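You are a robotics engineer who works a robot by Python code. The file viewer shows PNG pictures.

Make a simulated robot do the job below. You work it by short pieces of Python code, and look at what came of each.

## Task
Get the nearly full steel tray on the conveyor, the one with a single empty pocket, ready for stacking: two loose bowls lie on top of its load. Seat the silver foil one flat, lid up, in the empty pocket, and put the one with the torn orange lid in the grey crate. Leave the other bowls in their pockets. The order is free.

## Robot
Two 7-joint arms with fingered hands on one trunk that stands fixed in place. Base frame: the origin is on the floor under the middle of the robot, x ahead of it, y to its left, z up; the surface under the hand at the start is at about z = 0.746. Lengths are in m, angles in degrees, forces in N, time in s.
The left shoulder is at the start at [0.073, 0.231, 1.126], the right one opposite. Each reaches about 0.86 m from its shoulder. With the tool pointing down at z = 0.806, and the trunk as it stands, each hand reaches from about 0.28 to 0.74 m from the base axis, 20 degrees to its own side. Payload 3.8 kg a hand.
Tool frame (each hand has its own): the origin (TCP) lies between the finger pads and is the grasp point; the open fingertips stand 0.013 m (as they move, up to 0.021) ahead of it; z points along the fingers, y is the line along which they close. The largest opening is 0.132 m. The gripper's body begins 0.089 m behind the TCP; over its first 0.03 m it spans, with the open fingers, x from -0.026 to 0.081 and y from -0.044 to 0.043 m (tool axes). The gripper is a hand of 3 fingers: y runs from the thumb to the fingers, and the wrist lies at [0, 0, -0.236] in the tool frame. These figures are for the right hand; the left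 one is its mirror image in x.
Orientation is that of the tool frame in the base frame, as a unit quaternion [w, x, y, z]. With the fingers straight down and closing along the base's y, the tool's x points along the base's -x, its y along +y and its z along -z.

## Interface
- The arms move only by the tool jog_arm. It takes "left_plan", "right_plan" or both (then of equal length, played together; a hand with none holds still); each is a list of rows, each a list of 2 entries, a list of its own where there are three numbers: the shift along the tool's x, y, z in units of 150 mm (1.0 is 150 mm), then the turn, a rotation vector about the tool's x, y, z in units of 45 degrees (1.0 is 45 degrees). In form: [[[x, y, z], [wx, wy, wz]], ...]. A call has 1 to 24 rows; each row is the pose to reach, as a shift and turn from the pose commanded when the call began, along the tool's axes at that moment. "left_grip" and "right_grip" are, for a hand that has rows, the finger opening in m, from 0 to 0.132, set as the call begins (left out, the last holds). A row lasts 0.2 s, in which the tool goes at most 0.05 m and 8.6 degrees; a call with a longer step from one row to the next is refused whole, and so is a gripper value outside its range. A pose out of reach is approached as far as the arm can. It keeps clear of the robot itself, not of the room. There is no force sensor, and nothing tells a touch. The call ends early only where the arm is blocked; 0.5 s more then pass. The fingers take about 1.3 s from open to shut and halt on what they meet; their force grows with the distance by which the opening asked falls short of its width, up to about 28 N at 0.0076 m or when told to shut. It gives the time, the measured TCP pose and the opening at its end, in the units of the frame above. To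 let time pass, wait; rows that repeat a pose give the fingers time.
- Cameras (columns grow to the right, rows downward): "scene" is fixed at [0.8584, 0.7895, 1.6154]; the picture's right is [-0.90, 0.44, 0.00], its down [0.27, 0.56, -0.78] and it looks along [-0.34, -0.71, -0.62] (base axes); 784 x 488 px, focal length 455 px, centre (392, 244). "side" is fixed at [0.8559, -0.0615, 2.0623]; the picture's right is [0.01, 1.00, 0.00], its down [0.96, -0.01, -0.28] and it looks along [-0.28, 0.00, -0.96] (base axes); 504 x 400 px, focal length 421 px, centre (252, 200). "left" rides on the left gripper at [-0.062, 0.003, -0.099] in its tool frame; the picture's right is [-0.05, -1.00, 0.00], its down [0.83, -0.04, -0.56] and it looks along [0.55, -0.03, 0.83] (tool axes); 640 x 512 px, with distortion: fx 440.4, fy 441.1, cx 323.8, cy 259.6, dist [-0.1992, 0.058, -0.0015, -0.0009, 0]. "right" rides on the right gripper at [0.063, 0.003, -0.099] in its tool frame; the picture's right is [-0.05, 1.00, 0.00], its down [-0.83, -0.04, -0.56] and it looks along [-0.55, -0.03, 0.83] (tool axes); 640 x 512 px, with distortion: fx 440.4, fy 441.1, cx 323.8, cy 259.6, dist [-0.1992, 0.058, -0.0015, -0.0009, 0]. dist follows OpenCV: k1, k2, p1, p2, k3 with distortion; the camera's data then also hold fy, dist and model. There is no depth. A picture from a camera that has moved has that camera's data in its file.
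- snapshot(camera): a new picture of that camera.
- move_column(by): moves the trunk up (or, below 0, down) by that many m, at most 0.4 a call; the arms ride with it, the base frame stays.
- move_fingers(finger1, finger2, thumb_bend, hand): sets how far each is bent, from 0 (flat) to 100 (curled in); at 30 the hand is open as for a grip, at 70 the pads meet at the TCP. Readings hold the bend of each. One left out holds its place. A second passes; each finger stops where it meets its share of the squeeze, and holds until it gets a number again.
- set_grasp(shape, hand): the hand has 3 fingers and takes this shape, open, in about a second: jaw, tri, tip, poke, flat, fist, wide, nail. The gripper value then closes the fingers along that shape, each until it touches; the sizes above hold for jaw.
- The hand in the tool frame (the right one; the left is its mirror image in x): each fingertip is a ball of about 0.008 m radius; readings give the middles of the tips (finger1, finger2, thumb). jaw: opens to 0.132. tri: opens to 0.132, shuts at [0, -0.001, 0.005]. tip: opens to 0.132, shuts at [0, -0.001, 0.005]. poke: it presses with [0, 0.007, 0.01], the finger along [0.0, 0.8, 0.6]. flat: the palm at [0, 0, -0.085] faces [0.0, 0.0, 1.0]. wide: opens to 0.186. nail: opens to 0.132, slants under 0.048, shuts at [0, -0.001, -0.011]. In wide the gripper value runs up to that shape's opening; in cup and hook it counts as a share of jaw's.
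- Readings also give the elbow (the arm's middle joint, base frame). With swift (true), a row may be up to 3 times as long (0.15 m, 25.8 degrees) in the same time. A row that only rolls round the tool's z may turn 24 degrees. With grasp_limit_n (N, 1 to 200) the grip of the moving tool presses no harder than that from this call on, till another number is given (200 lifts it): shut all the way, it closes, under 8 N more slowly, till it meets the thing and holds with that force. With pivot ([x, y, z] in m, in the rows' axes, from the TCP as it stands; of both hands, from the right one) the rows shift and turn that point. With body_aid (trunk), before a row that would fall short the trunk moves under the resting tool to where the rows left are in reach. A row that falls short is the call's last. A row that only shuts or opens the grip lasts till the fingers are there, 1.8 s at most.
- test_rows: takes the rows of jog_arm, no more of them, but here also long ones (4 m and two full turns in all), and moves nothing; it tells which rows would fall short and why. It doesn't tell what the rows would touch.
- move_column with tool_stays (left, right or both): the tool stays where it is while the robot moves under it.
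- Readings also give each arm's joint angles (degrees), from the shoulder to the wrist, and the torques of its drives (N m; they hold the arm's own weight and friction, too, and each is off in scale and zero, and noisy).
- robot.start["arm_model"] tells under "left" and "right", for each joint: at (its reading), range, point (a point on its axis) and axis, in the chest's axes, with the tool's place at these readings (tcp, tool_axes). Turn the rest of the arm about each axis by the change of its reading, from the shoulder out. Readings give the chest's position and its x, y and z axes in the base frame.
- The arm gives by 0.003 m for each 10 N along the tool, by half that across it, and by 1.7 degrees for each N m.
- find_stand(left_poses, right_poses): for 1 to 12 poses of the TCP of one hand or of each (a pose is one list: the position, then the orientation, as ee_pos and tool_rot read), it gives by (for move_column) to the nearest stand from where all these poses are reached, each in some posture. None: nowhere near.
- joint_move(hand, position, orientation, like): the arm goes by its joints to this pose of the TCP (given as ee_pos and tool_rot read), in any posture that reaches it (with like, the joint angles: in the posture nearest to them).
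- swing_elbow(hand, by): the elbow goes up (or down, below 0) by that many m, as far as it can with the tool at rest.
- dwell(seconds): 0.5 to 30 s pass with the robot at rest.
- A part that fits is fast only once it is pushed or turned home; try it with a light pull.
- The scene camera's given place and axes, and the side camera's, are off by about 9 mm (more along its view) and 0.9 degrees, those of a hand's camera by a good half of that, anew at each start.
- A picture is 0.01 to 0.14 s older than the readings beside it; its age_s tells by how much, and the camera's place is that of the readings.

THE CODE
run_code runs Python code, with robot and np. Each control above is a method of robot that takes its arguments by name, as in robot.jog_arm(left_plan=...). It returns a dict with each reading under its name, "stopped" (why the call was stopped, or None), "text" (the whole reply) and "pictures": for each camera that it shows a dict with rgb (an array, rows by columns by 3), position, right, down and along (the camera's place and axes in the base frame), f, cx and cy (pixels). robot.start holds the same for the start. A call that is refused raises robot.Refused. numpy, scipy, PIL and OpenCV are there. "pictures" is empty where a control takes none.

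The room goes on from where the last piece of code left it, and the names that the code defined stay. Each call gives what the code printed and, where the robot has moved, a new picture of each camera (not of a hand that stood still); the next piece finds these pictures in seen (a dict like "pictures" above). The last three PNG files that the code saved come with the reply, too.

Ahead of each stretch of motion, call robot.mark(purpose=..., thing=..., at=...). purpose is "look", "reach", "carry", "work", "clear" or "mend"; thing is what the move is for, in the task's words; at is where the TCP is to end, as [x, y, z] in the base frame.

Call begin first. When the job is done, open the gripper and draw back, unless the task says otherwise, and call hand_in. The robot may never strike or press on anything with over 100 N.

Request:
begin()

```text
The code runs in /workdir/runs/start0.
t: 0.0
left_ee_pos: [0.3975, 0.1875, 1.2422]
left_tool_rot: [0.0, 0.0, 1.0, 0.001]
left_gripper_width: 0.1316
left_shape: jaw
left_bend: [30.0, 30.0, 30.0]
left_fingertips: [[-0.0121, 0.0742, 0.0053], [0.0117, 0.0741, 0.005], [-0.0001, -0.0754, 0.0037]]
left_joint angles: [157.9, 71.1, -85.9, 89.9, -47.9, 115.2, -29.4]
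left_joint torques: [10.34, -1.65, 4.8, -2.95, -0.04, 0.0, 0.03]
left_elbow: [0.2507, 0.4066, 1.3349]
right_ee_pos: [0.4147, -0.1476, 1.2761]
right_tool_rot: [0.0, 0.001, 1.0, 0.001]
right_gripper_width: 0.132
right_shape: jaw
right_bend: [30.0, 30.0, 30.0]
right_fingertips: [[0.0117, 0.0732, 0.0053], [-0.0119, 0.0742, 0.0045], [0.0003, -0.0749, 0.0032]]
right_joint angles: [164.3, 61.1, -93.7, 77.1, -45.2, 115.2, 146.5]
right_joint torques: [11.77, -0.56, 4.11, -3.39, 0.1, -0.04, -0.11]
right_elbow: [0.2537, -0.3528, 1.3675]
trunk travel left (down, up): [-0.402, 0.08]
chest position: [0.0339, -0.0008, 1.103]
chest axes: [[0.9163, -0.0002, -0.4004], [0.0002, 1.0, 0.0], [0.4004, -0.0001, 0.9163]]
at 0 s; pictures: scene, right, left, side
```

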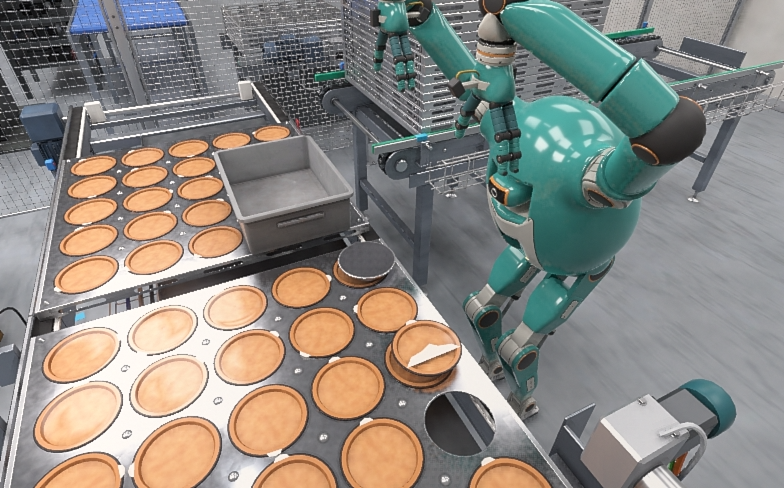

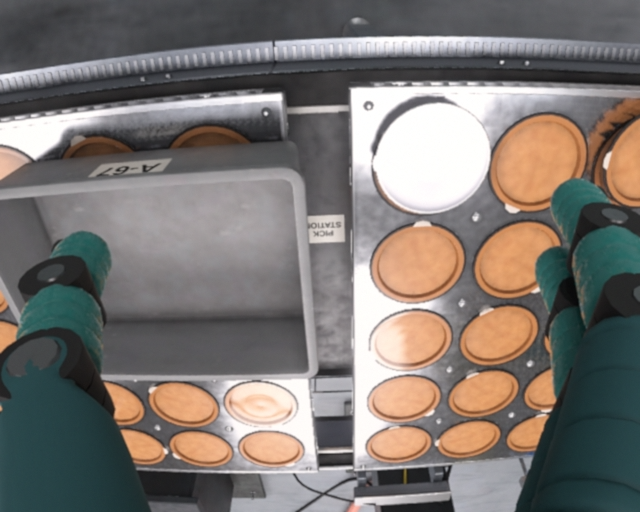

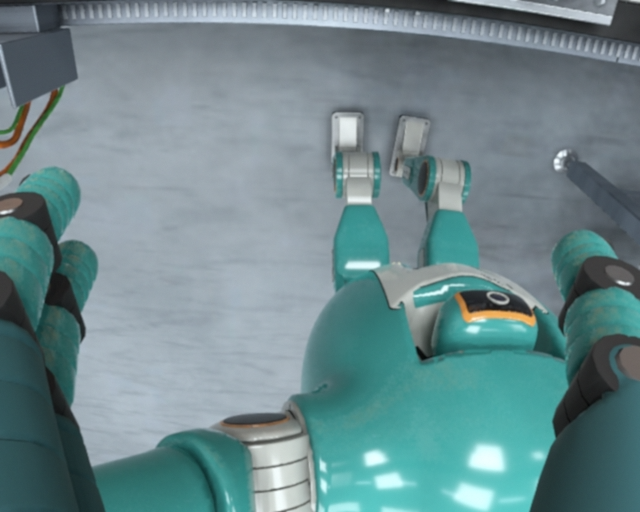

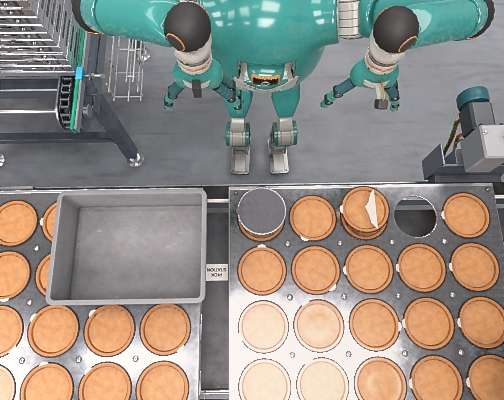

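```python
import numpy as np, cv2, json
from PIL import Image
S=robot.start
print({k:type(v) for k,v in S.items()})
P=S['pictures']
for k,v in P.items():
    print(k,{a:(b if a!='rgb' else b.shape) for a,b in v.items()})
print(S['arm_model'])
def crop(im,box,s,name):
    Image.fromarray(im).crop(box).resize(((box[2]-box[0])*s,(box[3]-box[1])*s),Image.BICUBIC).save(name)
crop(P['scene']['rgb'],(300,220,540,480),4,'a.png')
crop(P['side']['rgb'],(220,170,504,310),4,'b.png')
crop(P['right']['rgb'],(340,70,640,320),4,'c.png')
```

```text
{'stopped': <class 'NoneType'>, 'text': <class 'str'>, 't': <class 'float'>, 'left_ee_pos': <class 'list'>, 'left_tool_rot': <class 'list'>, 'left_gripper_width': <class 'float'>, 'left_shape': <class 'str'>, 'left_bend': <class 'list'>, 'left_fingertips': <class 'list'>, 'left_joint angles': <class 'list'>, 'left_joint torques': <class 'list'>, 'left_elbow': <class 'list'>, 'right_ee_pos': <class 'list'>, 'right_tool_rot': <class 'list'>, 'right_gripper_width': <class 'float'>, 'right_shape': <class 'str'>, 'right_bend': <class 'list'>, 'right_fingertips': <class 'list'>, 'right_joint angles': <class 'list'>, 'right_joint torques': <class 'list'>, 'right_elbow': <class 'list'>, 'trunk travel left (down, up)': <class 'list'>, 'chest position': <class 'list'>, 'chest axes': <class 'list'>, 'pictures': <class 'dict'>, 'arm_model': <class 'dict'>}
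scene {'position': array([0.8584, 0.7895, 1.6154]), 'right': array([-0.8994,  0.4372,  0.    ]), 'down': array([ 0.2711,  0.5576, -0.7846]), 'along': array([-0.343 , -0.7057, -0.62  ]), 'f': 455.3, 'cx': 392.0, 'cy': 244.0, 'age_s': 0.05, 'rgb': (488, 784, 3)}
right {'position': array([ 0.3511, -0.1437,  1.3766]), 'right': array([0.0523, 0.9987, 0.0014]), 'down': array([ 0.8301, -0.0444,  0.5559]), 'along': array([ 0.5551, -0.028 , -0.8313]), 'f': 440.4, 'cx': 323.8, 'cy': 259.6, 'fy': 441.1, 'dist': array([-0.1992,  0.058 , -0.0015, -0.0009,  0.    ]), 'model': 'radial', 'age_s': 0.03, 'rgb': (512, 640, 3)}
left {'position': array([0.4595, 0.1906, 1.3415]), 'right': array([ 0.0512, -0.9987,  0.0019]), 'down': array([-0.8313, -0.0416,  0.5543]), 'along': array([-0.5535, -0.03  , -0.8323]), 'f': 440.4, 'cx': 323.8, 'cy': 259.6, 'fy': 441.1, 'dist': array([-0.1992,  0.058 , -0.0015, -0.0009,  0.    ]), 'model': 'radial', 'age_s': 0.053, 'rgb': (512, 640, 3)}
side {'position': array([ 0.8559, -0.0615,  2.0623]), 'right': array([0.0145, 0.9999, 0.    ]), 'down': array([ 0.9605, -0.0139, -0.2778]), 'along': array([-0.2778,  0.004 , -0.9606]), 'f': 421.2, 'cx': 252.0, 'cy': 200.0, 'age_s': 0.052, 'rgb': (400, 504, 3)}
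{'left': {'at': [157.94, 71.1, -85.86, 89.88, -47.86, 115.16, -29.39], 'range': [[-66.0, 170.0], [-23.0, 147.0], [-147.0, 147.0], [2.0, 144.0], [-164.0, 164.0], [-115.0, 115.0], [-172.0, 172.0]], 'point': [[0.02, 0.1739, 0.0], [0.0277, 0.2313, 0.0375], [0.0491, 0.2904, 0.1111], [0.106, 0.4048, 0.2994], [0.135, 0.3478, 0.3759], [0.1828, 0.1882, 0.4908], [0.2048, 0.1882, 0.4404]], 'axis': [[0.0, -0.9553, -0.2955], [-0.9268, -0.111, 0.3588], [-0.2212, -0.6107, -0.7603], [0.9463, 0.0541, -0.3187], [-0.2362, 0.7888, -0.5675], [0.7986, 0.4903, 0.349], [-0.4006, 0.0002, 0.9163]], 'slides': [False, False, False, False, False, False, False], 'tcp': [0.2775, 0.1881, 0.2742], 'tool_axes': [[-0.9163, 0.0004, -0.4006], [0.0005, 1.0, 0.0], [0.4006, -0.0002, -0.9163]]}, 'right': {'at': [164.3, 61.07, -93.75, 77.07, -45.16, 115.16, 146.53], 'range': [[-66.0, 170.0], [-23.0, 147.0], [-147.0, 147.0], [2.0, 144.0], [-164.0, 164.0], [-115.0, 115.0], [-172.0, 172.0]], 'point': [[0.02, -0.1739, 0.0], [0.0255, -0.2311, 0.0382], [0.0444, -0.2753, 0.1222], [0.0958, -0.3525, 0.33], [0.1271, -0.2997, 0.4086], [0.1853, -0.1471, 0.5281], [0.2073, -0.147, 0.4777]], 'axis': [[0.0, -0.9553, 0.2955], [0.9627, -0.08, -0.2585], [0.195, -0.4572, 0.8677], [-0.9484, 0.1377, 0.2857], [0.2874, 0.7541, 0.5906], [-0.7638, 0.5525, -0.3337], [0.4009, 0.0009, -0.9161]], 'slides': [False, False, False, False, False, False, False], 'tcp': [0.28, -0.1469, 0.3116], 'tool_axes': [[-0.9161, 0.0012, -0.4009], [0.0007, 1.0, 0.0013], [0.4009, 0.0009, -0.9161]]}}
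at 0 s; pictures: a.png, b.png, c.png
```

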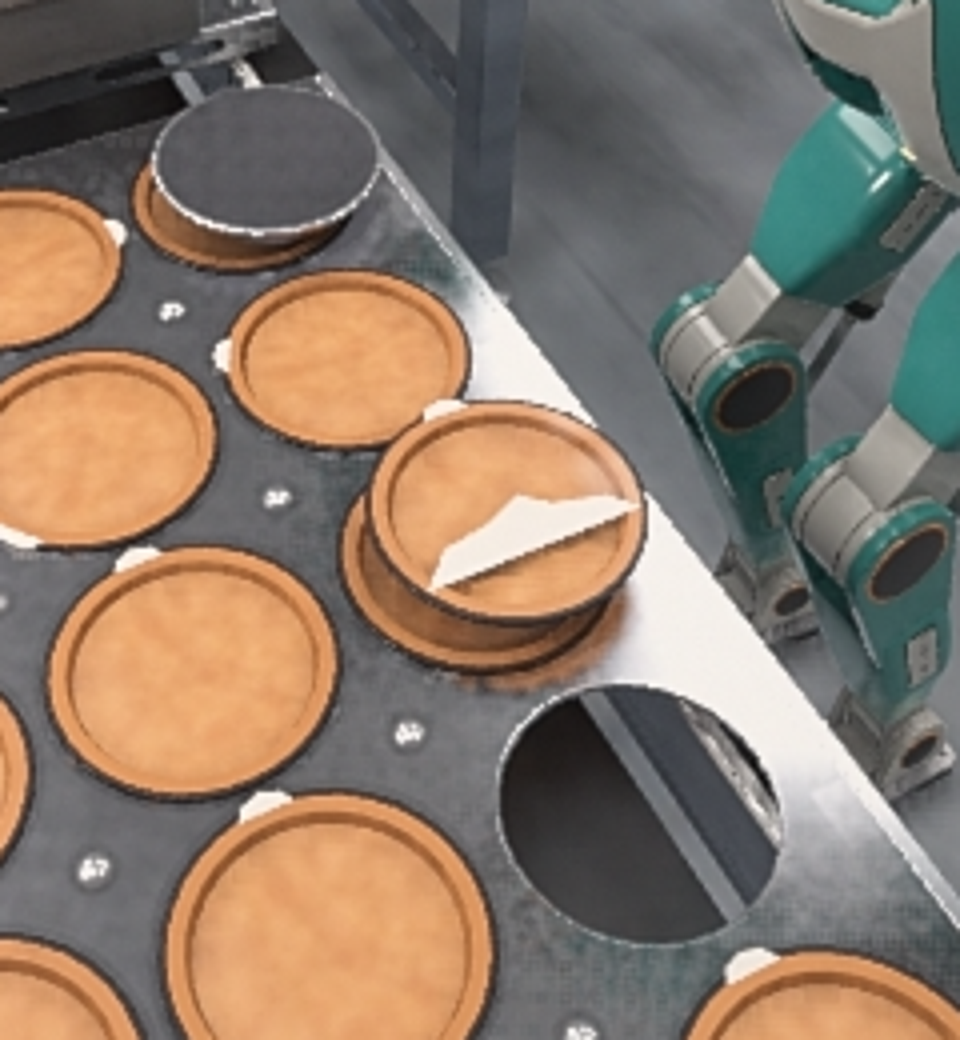

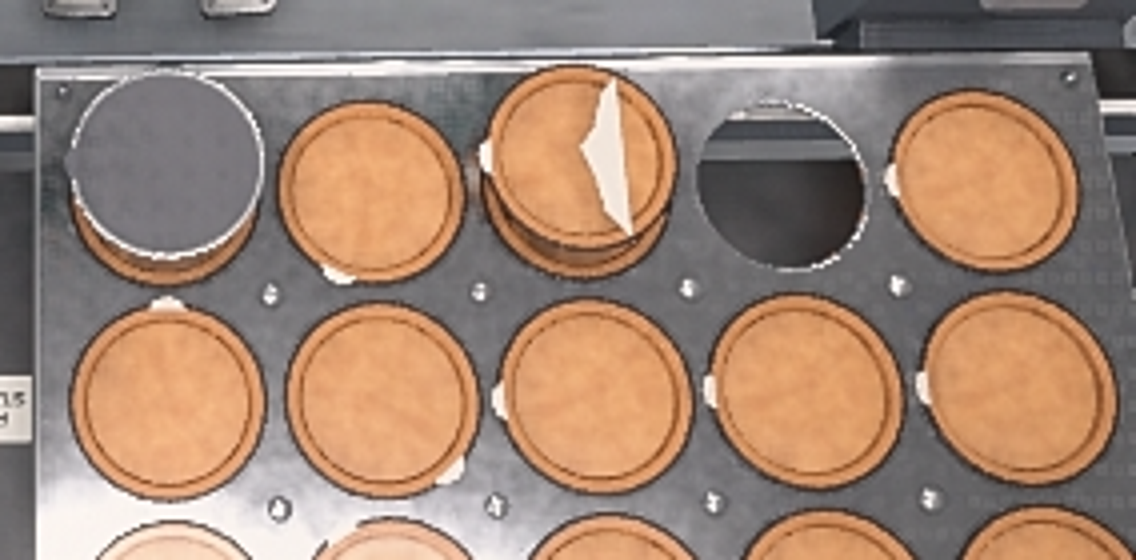

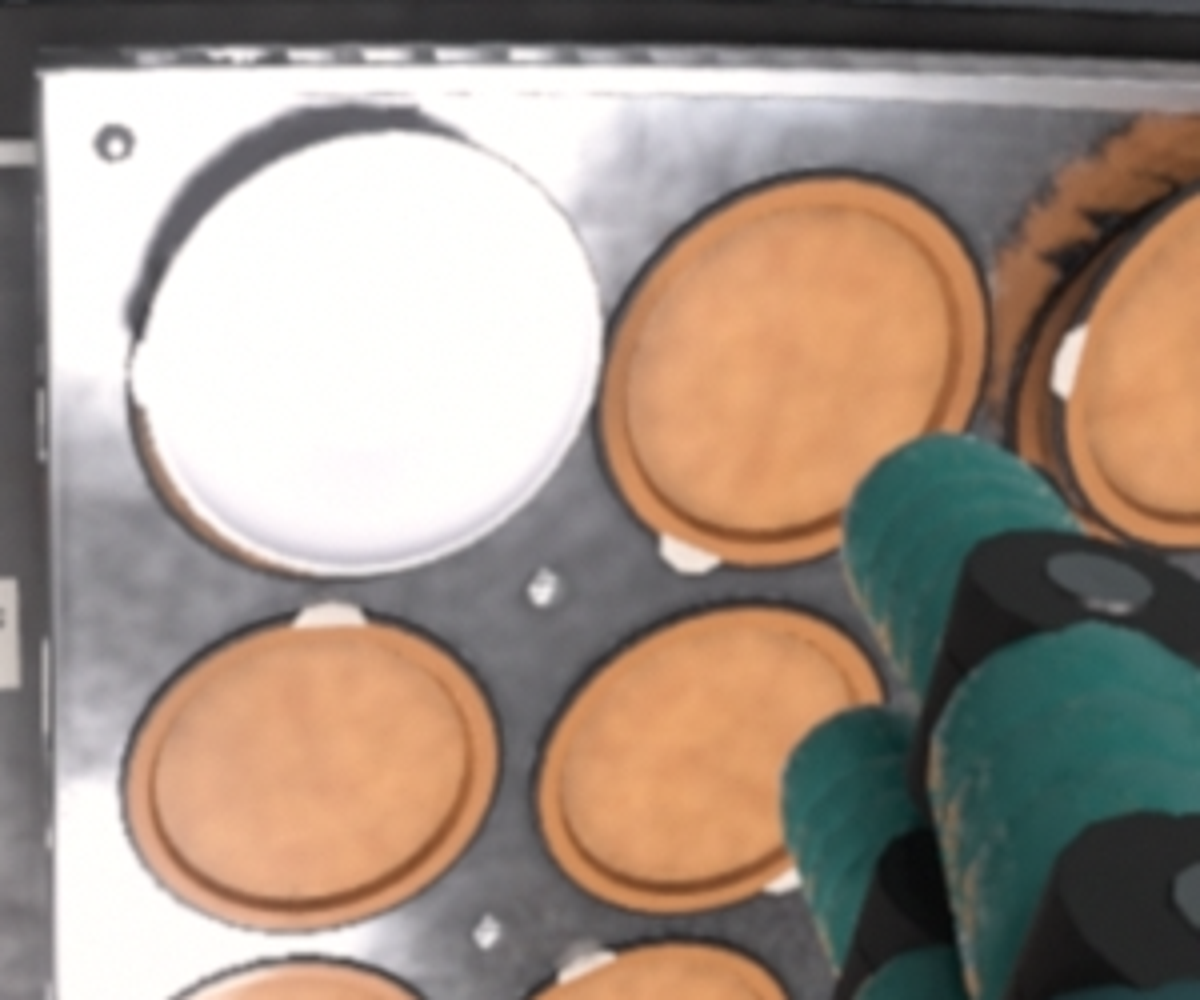

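```python
def ray(c,u,v):
    if 'dist' in c:
        K=np.array([[c['f'],0,c['cx']],[0,c['fy'],c['cy']],[0,0,1]])
        p=cv2.undistortPointsIter(np.array([[[u,v]]],float),K,np.array(c['dist']),None,None,(3,100,1e-9))[0,0]
    else: p=[(u-c['cx'])/c['f'],(v-c['cy'])/c['f']]
    d=c['right']*p[0]+c['down']*p[1]+c['along']
    return np.array(c['position']),d/np.linalg.norm(d)
def proj(c,X):
    X=np.atleast_2d(X)-c['position']
    x=X@c['right']/(X@c['along']); y=X@c['down']/(X@c['along'])
    if 'dist' in c:
        k1,k2,p1,p2,k3=c['dist']; r=x*x+y*y; g=1+k1*r+k2*r*r
        x,y=x*g+2*p1*x*y+p2*(r+2*x*x), y*g+p1*(r+2*y*y)+2*p2*x*y
    return np.stack([c['f']*x+c['cx'],c.get('fy',c['f'])*y+c['cy']],1)
def tri(obs):
    A=np.zeros((3,3));b=np.zeros(3);R=[]
    for c,u,v in obs:
        o,d=ray(c,u,v);M=np.eye(3)-np.outer(d,d);A+=M;b+=M@o;R.append((o,M))
    X=np.linalg.solve(A,b);return X,[round(float(np.linalg.norm(M@(X-o))),4) for o,M in R]
def onz(c,u,v,z):
    o,d=ray(c,u,v);return o+d*(z-o[2])/d[2]
sc=lambda x,y:(P['scene'],300+x/4-.5,220+y/4-.5)
sd=lambda x,y:(P['side'],220+x/4-.5,170+y/4-.5)
rt=lambda x,y:(P['right'],340+x/4-.5,70+y/4-.5)
print(tri([sc(172,311),sd(270,294),rt(542,587)]))
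print(tri([sc(277,497),sd(480,292)]))
print(tri([sc(408,733),sd(688,288)]))
print(tri([sc(581,1035),sd(899,286)]))
print('silver',tri([sc(266,161),sd(167,164),rt(370,352)]))
print('torn',tri([sc(507,510),sd(581,157)]))
print('hole',tri([sc(641,814),sd(782,186)]))
print('b2',tri([sc(349,359),sd(372,192),rt(793,367)]))
```

```text
(array([0.63522253, 0.04800935, 0.85350806]), [0.007, 0.0053, 0.0045])
(array([0.63160009, 0.19868746, 0.8429616 ]), [0.0049, 0.0049])
(array([0.63055461, 0.35286203, 0.83846308]), [0.0044, 0.0044])
(array([0.6300415 , 0.50929676, 0.83712845]), [0.0054, 0.0054])
silver (array([ 0.54157885, -0.02516665,  0.87689759]), [0.006, 0.0061, 0.0035])
torn (array([0.53591083, 0.27586656, 0.86584471]), [0.0055, 0.0055])
hole (array([0.55212854, 0.43422433, 0.83310567]), [0.0054, 0.0054])
b2 (array([0.55814536, 0.12670592, 0.85036321]), [0.0076, 0.006, 0.004])
at 0 s; pictures: none, as the robot has not moved
```

```python
crop(P['scene']['rgb'],(350,0,550,190),5,'a.png')
crop(P['side']['rgb'],(30,0,420,320),3,'b.png')
crop(P['scene']['rgb'],(190,110,410,300),5,'c.png')
```

```text
at 0 s; pictures: a.png, b.png, c.png
```

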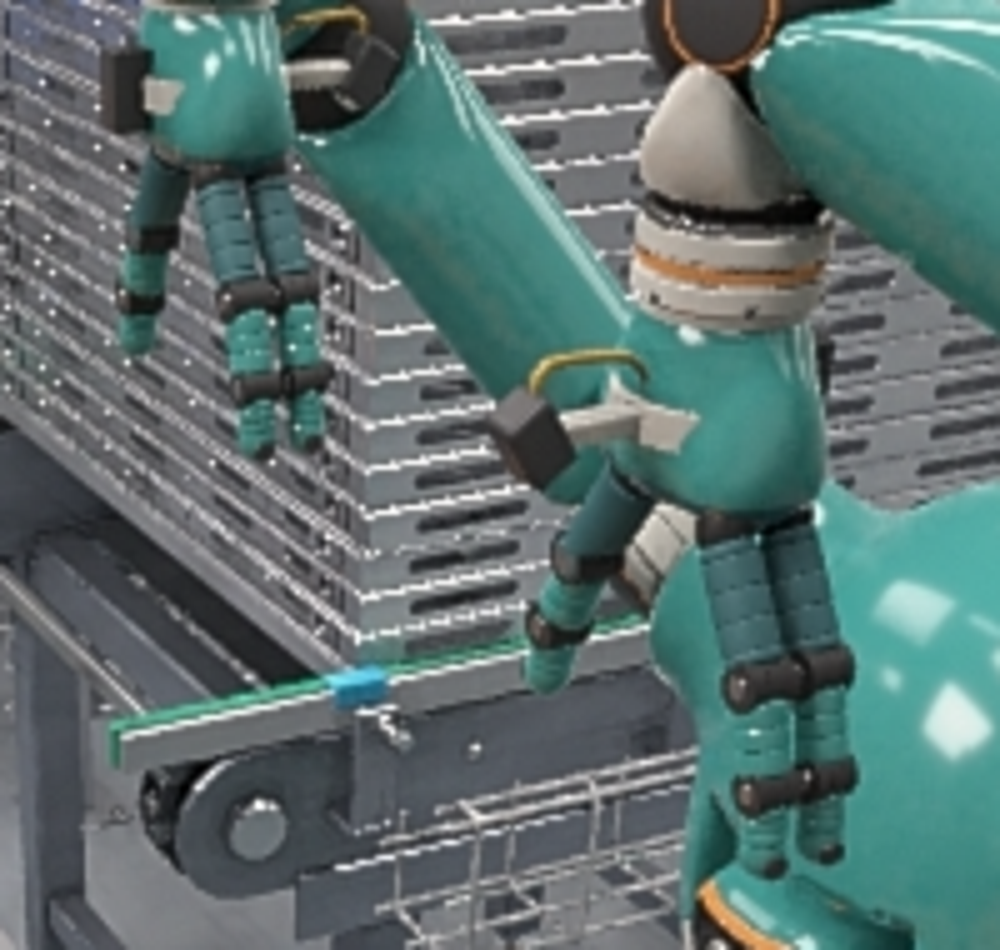

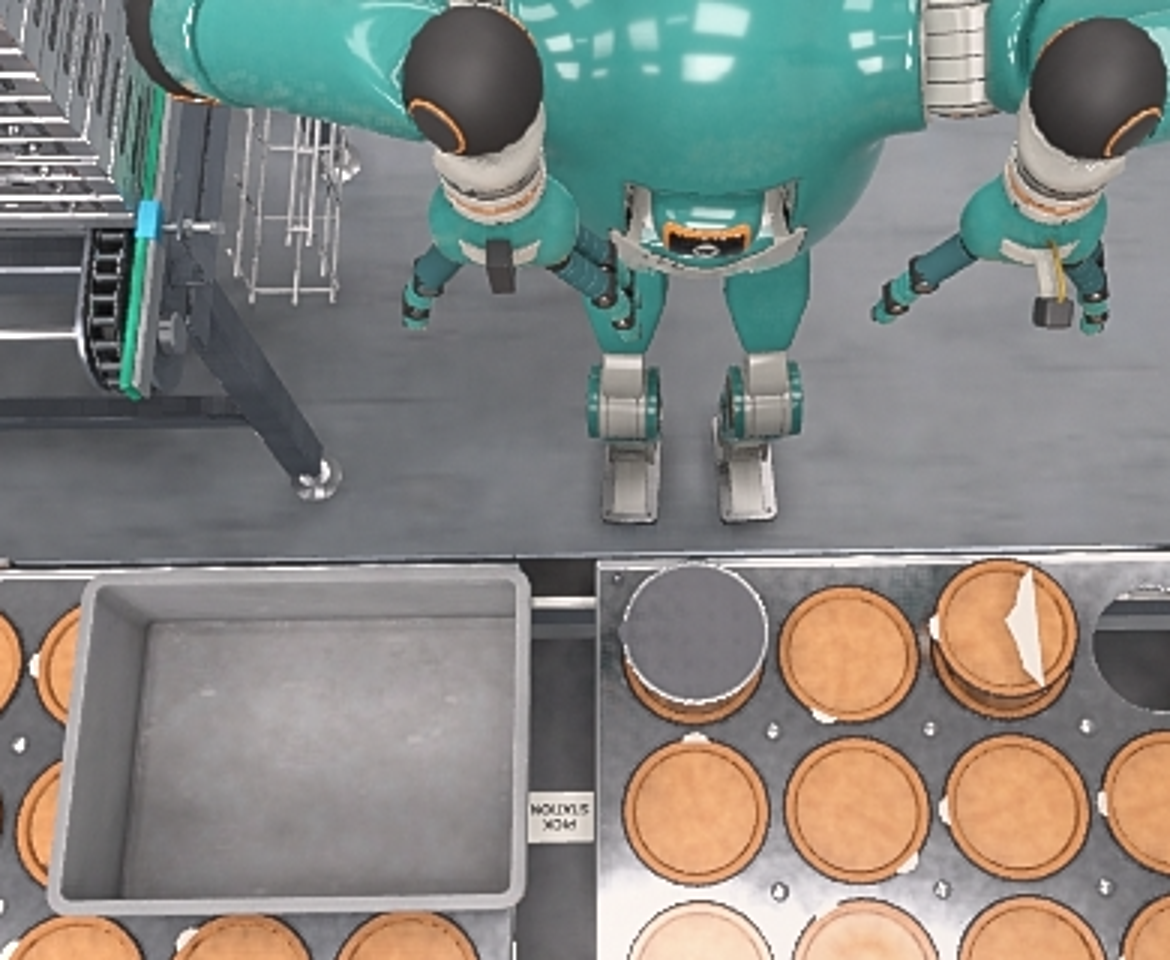

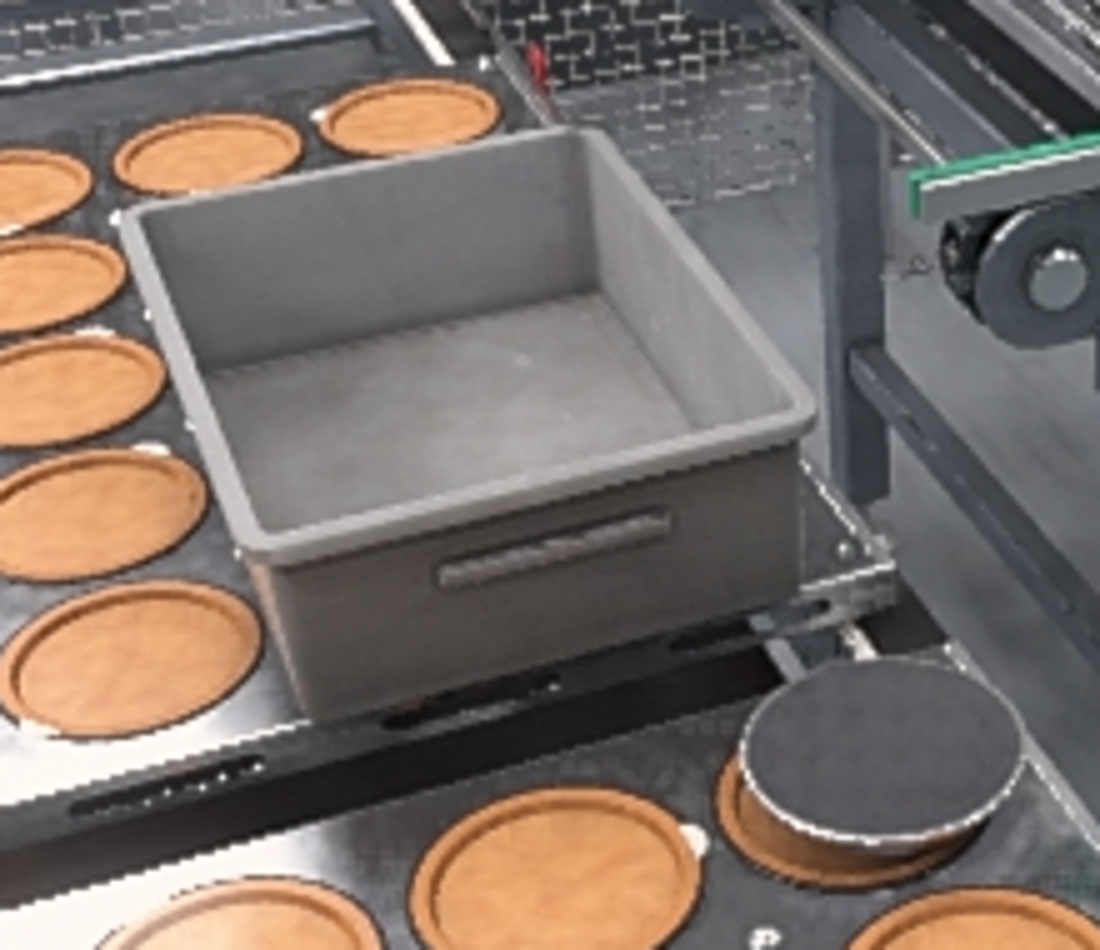

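```python
from scipy.optimize import least_squares
from scipy.spatial.transform import Rotation as Rot
from scipy.ndimage import map_coordinates
def adj(c,p):
    R=Rot.from_rotvec(p[3:6]).as_matrix(); d=dict(c)
    d['position']=np.array(c['position'])+p[:3]
    for k in('right','down','along'): d[k]=R@c[k]
    return d
def blobs(c,minA=150):
    im=c['rgb'].astype(float); o=im[...,0]-im[...,2]
    m=((o>45)&(im[...,0]>140)).astype(np.uint8)
    n,l,st,ce=cv2.connectedComponentsWithStats(m,connectivity=4)
    out=[]
    for i in range(1,n):
        if st[i,4]<minA: continue
        cs,_=cv2.findContours((l==i).astype(np.uint8),cv2.RETR_EXTERNAL,cv2.CHAIN_APPROX_NONE)
        ct=max(cs,key=len)[:,0].astype(float)
        if len(ct)<20: continue
        e=cv2.fitEllipse(ct.astype(np.float32))
        fill=cv2.contourArea(ct.astype(np.float32))/(np.pi*e[1][0]*e[1][1]/4)
        x,y,w,h,_=st[i]
        if abs(fill-1)>0.03 or x==0 or y==0 or x+w>=im.shape[1] or y+h>=im.shape[0]: continue
        # subpixel
        pts=[];cen=np.array(e[0]);a=np.radians(e[2]);Rm=np.array([[np.cos(a),-np.sin(a)],[np.sin(a),np.cos(a)]])
        for t in np.linspace(0,2*np.pi,48,endpoint=False):
            p=cen+Rm@np.array([e[1][0]/2*np.cos(t),e[1][1]/2*np.sin(t)])
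            nn=Rm@np.array([np.cos(t)/e[1][0],np.sin(t)/e[1][1]]);nn/=np.linalg.norm(nn)
            s=np.linspace(-2.5,3,45);q=p+s[:,None]*nn
            v=map_coordinates(im[...,0],[q[:,1],q[:,0]],order=1)
            g=np.gradient(v);k=np.argmin(g)
            if g[k]>-2: continue
            w_=np.clip(-g+0.5*g[k],0,None)*(abs(s-s[k])<1.2); pts.append(p+nn*(w_@s/w_.sum()))
        if len(pts)>30: out.append((cen,np.array(pts)))
    return out
B={k:blobs(P[k]) for k in('scene','side','right')}
obs=[]
for k in B:
    for cen,pts in B[k]:
        X=onz(P[k],*cen,0.848)
        W=np.array([onz(P[k],*p,0.848) for p in pts]);r=np.linalg.norm(W[:,:2]-W[:,:2].mean(0),axis=1)
        print(k,cen.round(0),W.mean(0).round(3),r.mean().round(4),r.std().round(4))
        obs.append((k,W.mean(0),pts,r.std()))
```

```text
scene [271. 133.] [ 0.553 -0.925  0.848] 0.0703 0.0062
scene [231. 140.] [ 0.708 -0.926  0.848] 0.0704 0.0058
scene [188. 148.] [ 0.863 -0.93   0.848] 0.068 0.0054
scene [142. 156.] [ 1.019 -0.935  0.848] 0.07 0.0025
scene [ 93. 165.] [ 1.176 -0.939  0.848] 0.0702 0.0024
scene [193. 166.] [ 0.863 -0.776  0.848] 0.0692 0.0031
scene [144. 176.] [ 1.019 -0.779  0.848] 0.0698 0.0038
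scene [ 92. 186.] [ 1.176 -0.781  0.848] 0.0696 0.0031
scene [200. 187.] [ 0.863 -0.621  0.848] 0.0699 0.0025
scene [147. 199.] [ 1.019 -0.623  0.848] 0.0701 0.003
scene [ 90. 211.] [ 1.176 -0.625  0.848] 0.0699 0.0015
scene [206. 212.] [ 0.865 -0.465  0.848] 0.0696 0.0022
scene [150. 225.] [ 1.02  -0.467  0.848] 0.0698 0.002
scene [ 88. 239.] [ 1.177 -0.47   0.848] 0.0701 0.0023
scene [215. 241.] [ 0.864 -0.309  0.848] 0.0694 0.0026
scene [153. 256.] [ 1.018 -0.314  0.848] 0.0701 0.0034
scene [ 86. 274.] [ 1.178 -0.313  0.848] 0.0704 0.0032
scene [301. 287.] [ 0.706 -0.032  0.848] 0.0694 0.0018
scene [236. 307.] [ 0.859 -0.03   0.848] 0.0674 0.0038
scene [386. 309.] [0.551 0.125 0.848] 0.0689 0.0022
scene [162. 329.] [ 1.015 -0.038  0.848] 0.0671 0.0041
scene [321. 331.] [0.707 0.125 0.848] 0.0694 0.0015
scene [426. 347.] [0.521 0.261 0.848] 0.0718 0.0024
scene [ 79. 355.] [ 1.18  -0.035  0.848] 0.0686 0.0032
scene [250. 356.] [0.863 0.123 0.848] 0.0696 0.0018
scene [168. 385.] [1.022 0.124 0.848] 0.0683 0.0033
scene [348. 387.] [0.707 0.28  0.848] 0.0695 0.0021
scene [ 76. 416.] [1.177 0.122 0.848] 0.0692 0.004
scene [268. 419.] [0.863 0.279 0.848] 0.0695 0.0011
side [466. 215.] [0.559 0.578 0.848] 0.0678 0.0014
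side [312. 218.] [0.561 0.121 0.848] 0.0681 0.0013
side [475. 267.] [0.712 0.579 0.848] 0.068 0.0013
side [421. 267.] [0.712 0.426 0.848] 0.0681 0.0013
side [369. 269.] [0.714 0.274 0.848] 0.0683 0.0014
side [315. 270.] [0.715 0.122 0.848] 0.0682 0.0013
side [262. 270.] [ 0.713 -0.032  0.848] 0.0681 0.0016
side [429. 323.] [0.866 0.427 0.848] 0.0682 0.0012
side [374. 324.] [0.867 0.276 0.848] 0.0681 0.0014
side [318. 324.] [0.867 0.123 0.848] 0.067 0.0023
side [165. 329.] [ 0.872 -0.304  0.848] 0.0678 0.0026
side [ 53. 330.] [ 0.87  -0.611  0.848] 0.0683 0.0017
side [109. 330.] [ 0.872 -0.457  0.848] 0.0678 0.0024
right [537. 161.] [0.557 0.127 0.848] 0.0658 0.0074
right [418. 263.] [ 0.721 -0.024  0.848] 0.0686 0.0003
right [499. 335.] [0.877 0.129 0.848] 0.0691 0.0014
right [483. 394.] [1.032 0.13  0.848] 0.0693 0.0013
right [404. 399.] [ 1.032 -0.025  0.848] 0.069 0.0019
right [183. 405.] [ 1.032 -0.455  0.848] 0.0696 0.0015
right [468. 439.] [1.187 0.126 0.848] 0.0696 0.0014
right [399. 444.] [ 1.188 -0.026  0.848] 0.0691 0.0015
right [201. 449.] [ 1.189 -0.458  0.848] 0.07 0.0021
right [271. 449.] [ 1.189 -0.301  0.848] 0.069 0.0021
at 0 s; pictures: none, as the robot has not moved
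```

```python
def Rq(q): return Rot.from_quat([q[1],q[2],q[3],q[0]]).as_matrix()
def tipsW(r,h): return np.array(r[h+'_ee_pos'])+np.array(r[h+'_fingertips'])@Rq(r[h+'_tool_rot']).T
def over(c,box,s,name,curves=(),pts=()):
    im=np.array(Image.fromarray(c['rgb']).crop(box).resize(((box[2]-box[0])*s,(box[3]-box[1])*s),Image.BICUBIC))
    f=lambda X:((proj(c,X)-np.array(box[:2])+.5)*s-.5)
    for X,col in curves:
        cv2.polylines(im,[np.round(f(X)*16).astype(np.int32)],False,col,1,cv2.LINE_AA,4)
    for X in pts:
        for p in f(X): cv2.drawMarker(im,tuple(int(round(a)) for a in p),(255,0,0),cv2.MARKER_CROSS,9,1)
    if name: Image.fromarray(im).save(name)
    return im
def ball(c,X,r=0.008):
    d=X-c['position'];d/=np.linalg.norm(d);a=np.cross(d,[0.3,0.5,0.8]);a/=np.linalg.norm(a);b=np.cross(d,a)
    t=np.linspace(0,2*np.pi,40)[:,None];return X+r*(np.cos(t)*a+np.sin(t)*b)
T=np.vstack([tipsW(S,'left'),tipsW(S,'right')])
over(P['scene'],(360,50,540,190),6,'a.png',[(ball(P['scene'],x),(255,255,0)) for x in T])
over(P['side'],(150,70,420,130),6,'b.png',[(ball(P['side'],x),(255,255,0)) for x in T])
i1=over(P['right'],(0,140,640,400),2,None,[(ball(P['right'],x),(255,255,0)) for x in T[3:]])
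i2=over(P['left'],(0,140,640,400),2,None,[(ball(P['left'],x),(255,255,0)) for x in T[:3]])
Image.fromarray(np.vstack([i1,i2])).save('c.png')
```

```text
at 0 s; pictures: a.png, b.png, c.png
```

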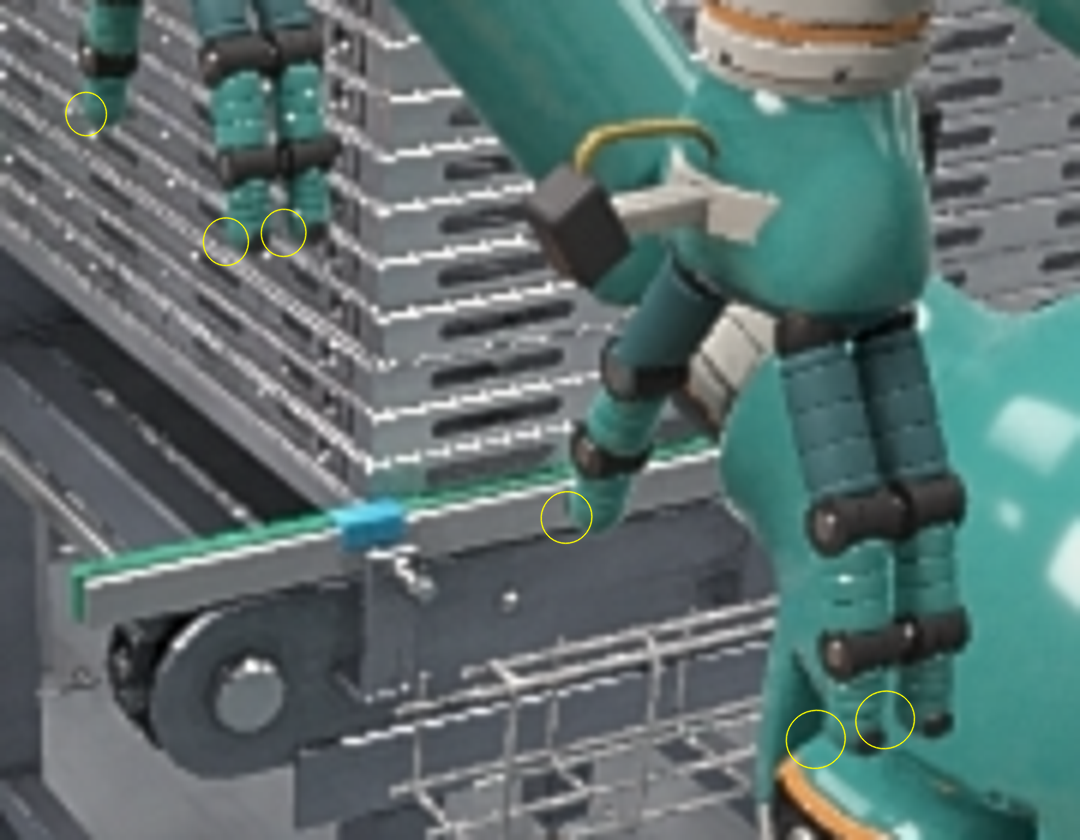

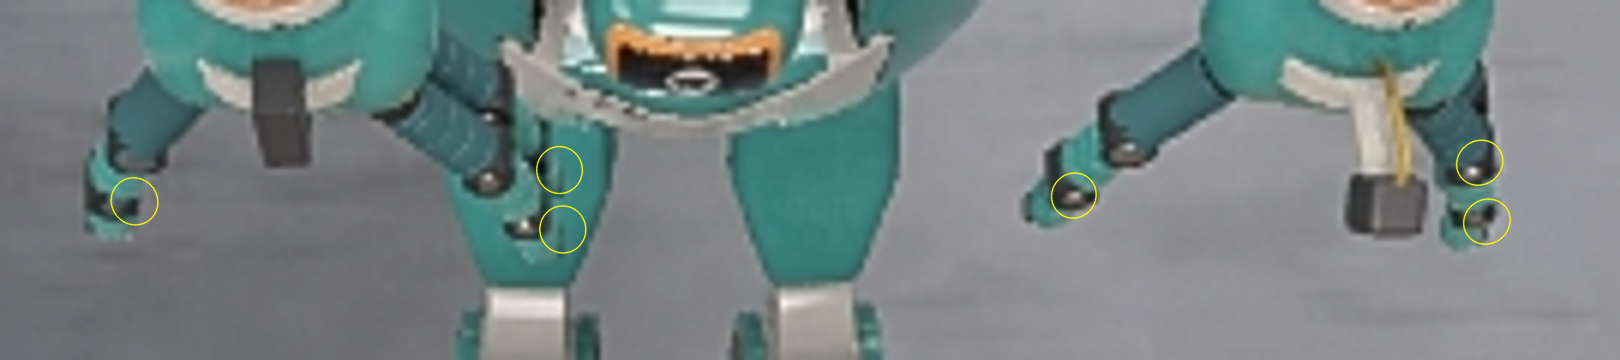

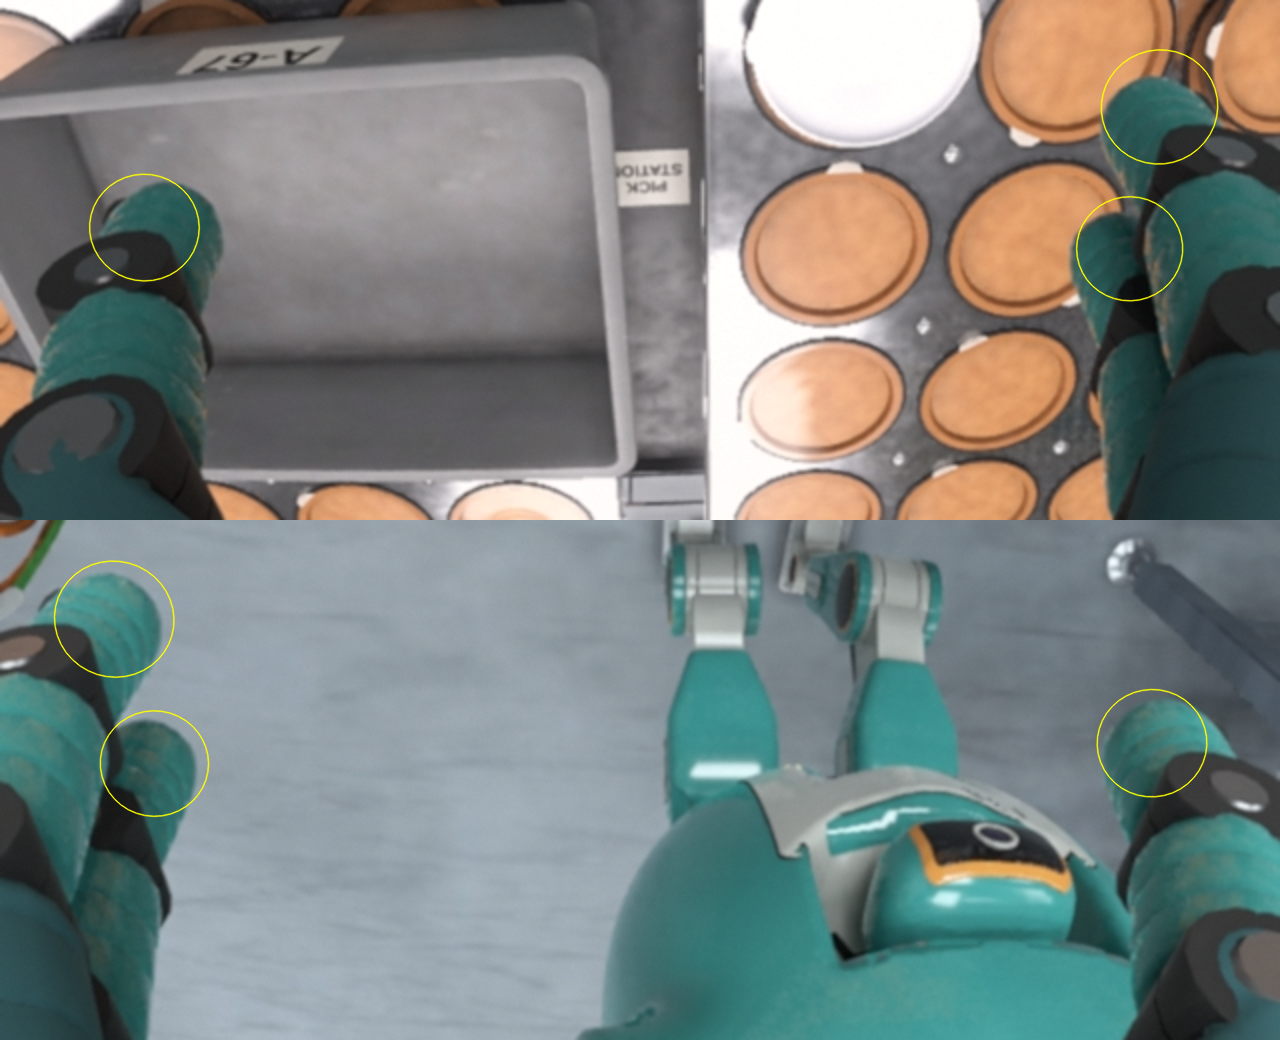

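```python
def px(box,s,x,y): return np.array([box[0]+(x+.5)/s-.5,box[1]+(y+.5)/s-.5])
tipobs=[('scene',T[0],px((360,50),6,860,728)),('scene',T[1],px((360,50),6,928,708)),('scene',T[2],px((360,50),6,598,508)),
('scene',T[3],px((360,50),6,306,220)),('scene',T[4],px((360,50),6,250,230)),('scene',T[5],px((360,50),6,104,106)),
('side',T[5],px((150,70),6,108,220)),('side',T[4],px((150,70),6,538,243)),('side',T[2],px((150,70),6,1046,206)),('side',T[0],px((150,70),6,1462,230)),
('right',T[5],px((0,140),2,170,235)),('right',T[3],px((0,140),2,1158,130)),('right',T[4],px((0,140),2,1118,262))]
# grid obs
G=[]
for k,m,pts,sd_ in obs:
    if sd_>0.0035 or (abs(m[0]-0.521)<0.01): continue
    tray=0 if m[1]>-0.15 else 1
    i=round((m[0]-0.557)/0.155); j=round((m[1]-(-0.03 if tray==0 else -0.305))/0.154)
    G.append((k,tray,i,j,pts))
def rays(c,pts):
    pts=np.asarray(pts,float)
    if 'dist' in c:
        K=np.array([[c['f'],0,c['cx']],[0,c['fy'],c['cy']],[0,0,1]])
        p=cv2.undistortPointsIter(pts[:,None,:],K,np.array(c['dist']),None,None,(3,50,1e-9))[:,0]
    else: p=(pts-[c['cx'],c['cy']])/c['f']
    return p[:,:1]*c['right']+p[:,1:]*c['down']+c['along']
def onzs(c,pts,z):
    d=rays(c,pts);return c['position']+d*((z-c['position'][2])/d[:,2:])
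names=['scene','side','right']
def gc(g,tray,i,j):
    x0,y0,a=g[4+3*tray:7+3*tray]; v=np.array([i*g[1],j*g[2]])
    return np.array([x0,y0])+np.array([[np.cos(a),-np.sin(a)],[np.sin(a),np.cos(a)]])@v
def res(x):
    C={k:adj(P[k],x[6*n:6*n+6]) for n,k in enumerate(names)};g=x[18:28];dr=dict(zip(names,x[28:31]));r=[]
    for k,tray,i,j,pts in G:
        W=onzs(C[k],pts,g[0]);r.append((np.linalg.norm(W[:,:2]-gc(g,tray,i,j),axis=1)-g[3]-dr[k])/0.003)
    for k,X,p in tipobs: r.append((proj(C[k],X)[0]-p)/(0.6 if k!='right' else 3))
    for n,k in enumerate(names):
        s=1 if k!='right' else .55
        r.append(x[6*n:6*n+3]/(0.007*s));r.append(x[6*n+3:6*n+6]/(0.01*s))
    r.append(x[28:31]/0.0005)
    return np.concatenate(r)
x0=np.r_[np.zeros(18),0.848,0.155,0.154,0.069,0.557,-0.03,0,0.557,-0.305,0,0,0,0]
sol=least_squares(res,x0,loss='soft_l1',x_scale=0.01)
x=sol.x;np.set_printoptions(precision=4,suppress=True,linewidth=150)
print(x[:18].reshape(3,6));print(x[18:]);print(np.sqrt(np.diag(np.linalg.inv(sol.jac.T@sol.jac)))[18:])
print(sol.fun[-21-26:-21].round(1), sol.fun[:-47].std())
C={k:adj(P[k],x[6*n:6*n+6]) for n,k in enumerate(names)};g=x[18:28];CX=x.copy()
for j in range(5): print(j,gc(g,0,0,j))
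```

```text
[[ 0.0093 -0.0142 -0.0121 -0.0012  0.0078 -0.0051]
 [-0.0036 -0.0003 -0.0017  0.0058  0.0021 -0.0092]
 [-0.0033 -0.0021  0.0025  0.0052  0.0037  0.0023]]
[ 0.8597  0.1519  0.1514  0.0674  0.5577 -0.0231 -0.0055  0.5572 -0.2909 -0.0075  0.     -0.0001  0.0001]
[0.0013 0.0004 0.0004 0.0004 0.0009 0.0008 0.0026 0.0011 0.0013 0.0027 0.0003 0.0003 0.0003]
[-0.7  0.6 -0.2  0.8 -0.2 -0.1 -0.2  0.3 -0.8 -0.1 -0.6 -1.   0.1 -1.1  0.2 -0.3  1.1 -0.3  0.2 -0.4 -0.7  0.7 -0.9 -1.2  0.9 -0.5] 0.6420962222768372
0 [ 0.5577 -0.0231]
1 [0.5586 0.1283]
2 [0.5594 0.2797]
3 [0.5602 0.4312]
4 [0.5611 0.5826]
at 0 s; pictures: none, as the robot has not moved
```

```python
sc=lambda x,y:(C['scene'],*px((300,220),4,x,y))
sd=lambda x,y:(C['side'],*px((220,170),4,x,y))
rt=lambda x,y:(C['right'],*px((340,70),4,x,y))
print(tri([sc(172,311),sd(270,294),rt(542,587)]))
print(tri([sc(277,497),sd(480,292)]))
print(tri([sc(408,733),sd(688,288)]))
def fitc(views,x0):
    def f(p):
        return np.concatenate([np.linalg.norm(np.array([onz(*o,p[2]) for o in v])[:,:2]-p[:2],axis=1)-p[3] for v in views])
    s=least_squares(f,x0,x_scale=.01);print(s.x,s.fun.std().round(4));return s.x
sil=fitc([[sc(*p) for p in[(153,170),(200,98),(270,86),(340,105),(379,155),(340,215),(260,236),(190,220)]],
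 [sd(*p) for p in[(167,69),(235,95),(264,160),(237,232),(167,260),(100,232),(72,185),(98,97)]],
 [rt(*p) for p in[(400,130),(530,190),(600,330),(530,480),(350,574),(200,515),(150,320),(250,185)]]],[.54,-.02,.88,.07])
tor=fitc([[sc(*p) for p in[(365,510),(400,432),(500,400),(600,430),(648,510),(610,595),(520,622),(420,598)]],
 [sd(*p) for p in[(575,65),(645,92),(678,160),(650,225),(585,250),(515,222),(486,130),(520,84)]]],[.54,.28,.88,.07])
hol=fitc([[sc(*p) for p in[(499,800),(540,715),(630,685),(730,715),(783,820),(745,910),(660,944),(550,905)]],
 [sd(*p) for p in[(775,102),(840,125),(867,190),(845,248),(790,270),(725,243),(697,180),(720,122)]]],[.56,.43,.85,.065])
sc5=lambda x,y:(C['scene'],*px((190,110),5,x,y))
sd3=lambda x,y:(C['side'],*px((30,0),3,x,y))
print('crate inner rim corners')
print(tri([sc5(795,408),sd3(517,584),(C['right'],294,180)]))
print(tri([sc5(268,537),sd3(511,896),(C['right'],308,374)]))
print(tri([sc5(140,217),sd3(63,901)]))
print(tri([sc5(583,140),sd3(97,588)]))
print('floor',tri([sc5(600,290),sd3(147,620)]))
def circ(x,y,z,r):
    t=np.linspace(0,2*np.pi,80);return np.stack([x+r*np.cos(t),y+r*np.sin(t),z+0*t],1)
cur=[(circ(*sil),(255,0,0)),(circ(*tor),(0,255,0)),(circ(*hol),(255,255,0))]
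over(C['scene'],(320,230,510,470),5,'a.png',cur);over(C['side'],(220,170,460,260),6,'b.png',cur);over(C['right'],(340,70,640,250),4,'c.png',cur);
```

```text
(array([0.6337, 0.0517, 0.8568]), [0.0004, 0.0002, 0.0006])
(array([0.6352, 0.2039, 0.8579]), [0.0007, 0.0007])
(array([0.636 , 0.3552, 0.8569]), [0.0002, 0.0002])
[ 0.5415 -0.0212  0.8841  0.0703] 0.0015
[0.5428 0.279  0.8853 0.07  ] 0.001
[0.5602 0.4334 0.8585 0.0631] 0.0014
crate inner rim corners
(array([ 0.5178, -0.1814,  0.9821]), [0.0011, 0.0015, 0.0012])
(array([ 0.7894, -0.1848,  0.9822]), [0.0026, 0.0016, 0.0021])
(array([ 0.7854, -0.5565,  0.9791]), [0.0006, 0.0006])
(array([ 0.5117, -0.559 ,  0.9726]), [0.0002, 0.0002])
floor (array([ 0.5129, -0.5551,  0.8674]), [0.0001, 0.0001])
at 0 s; pictures: a.png, b.png, c.png
```

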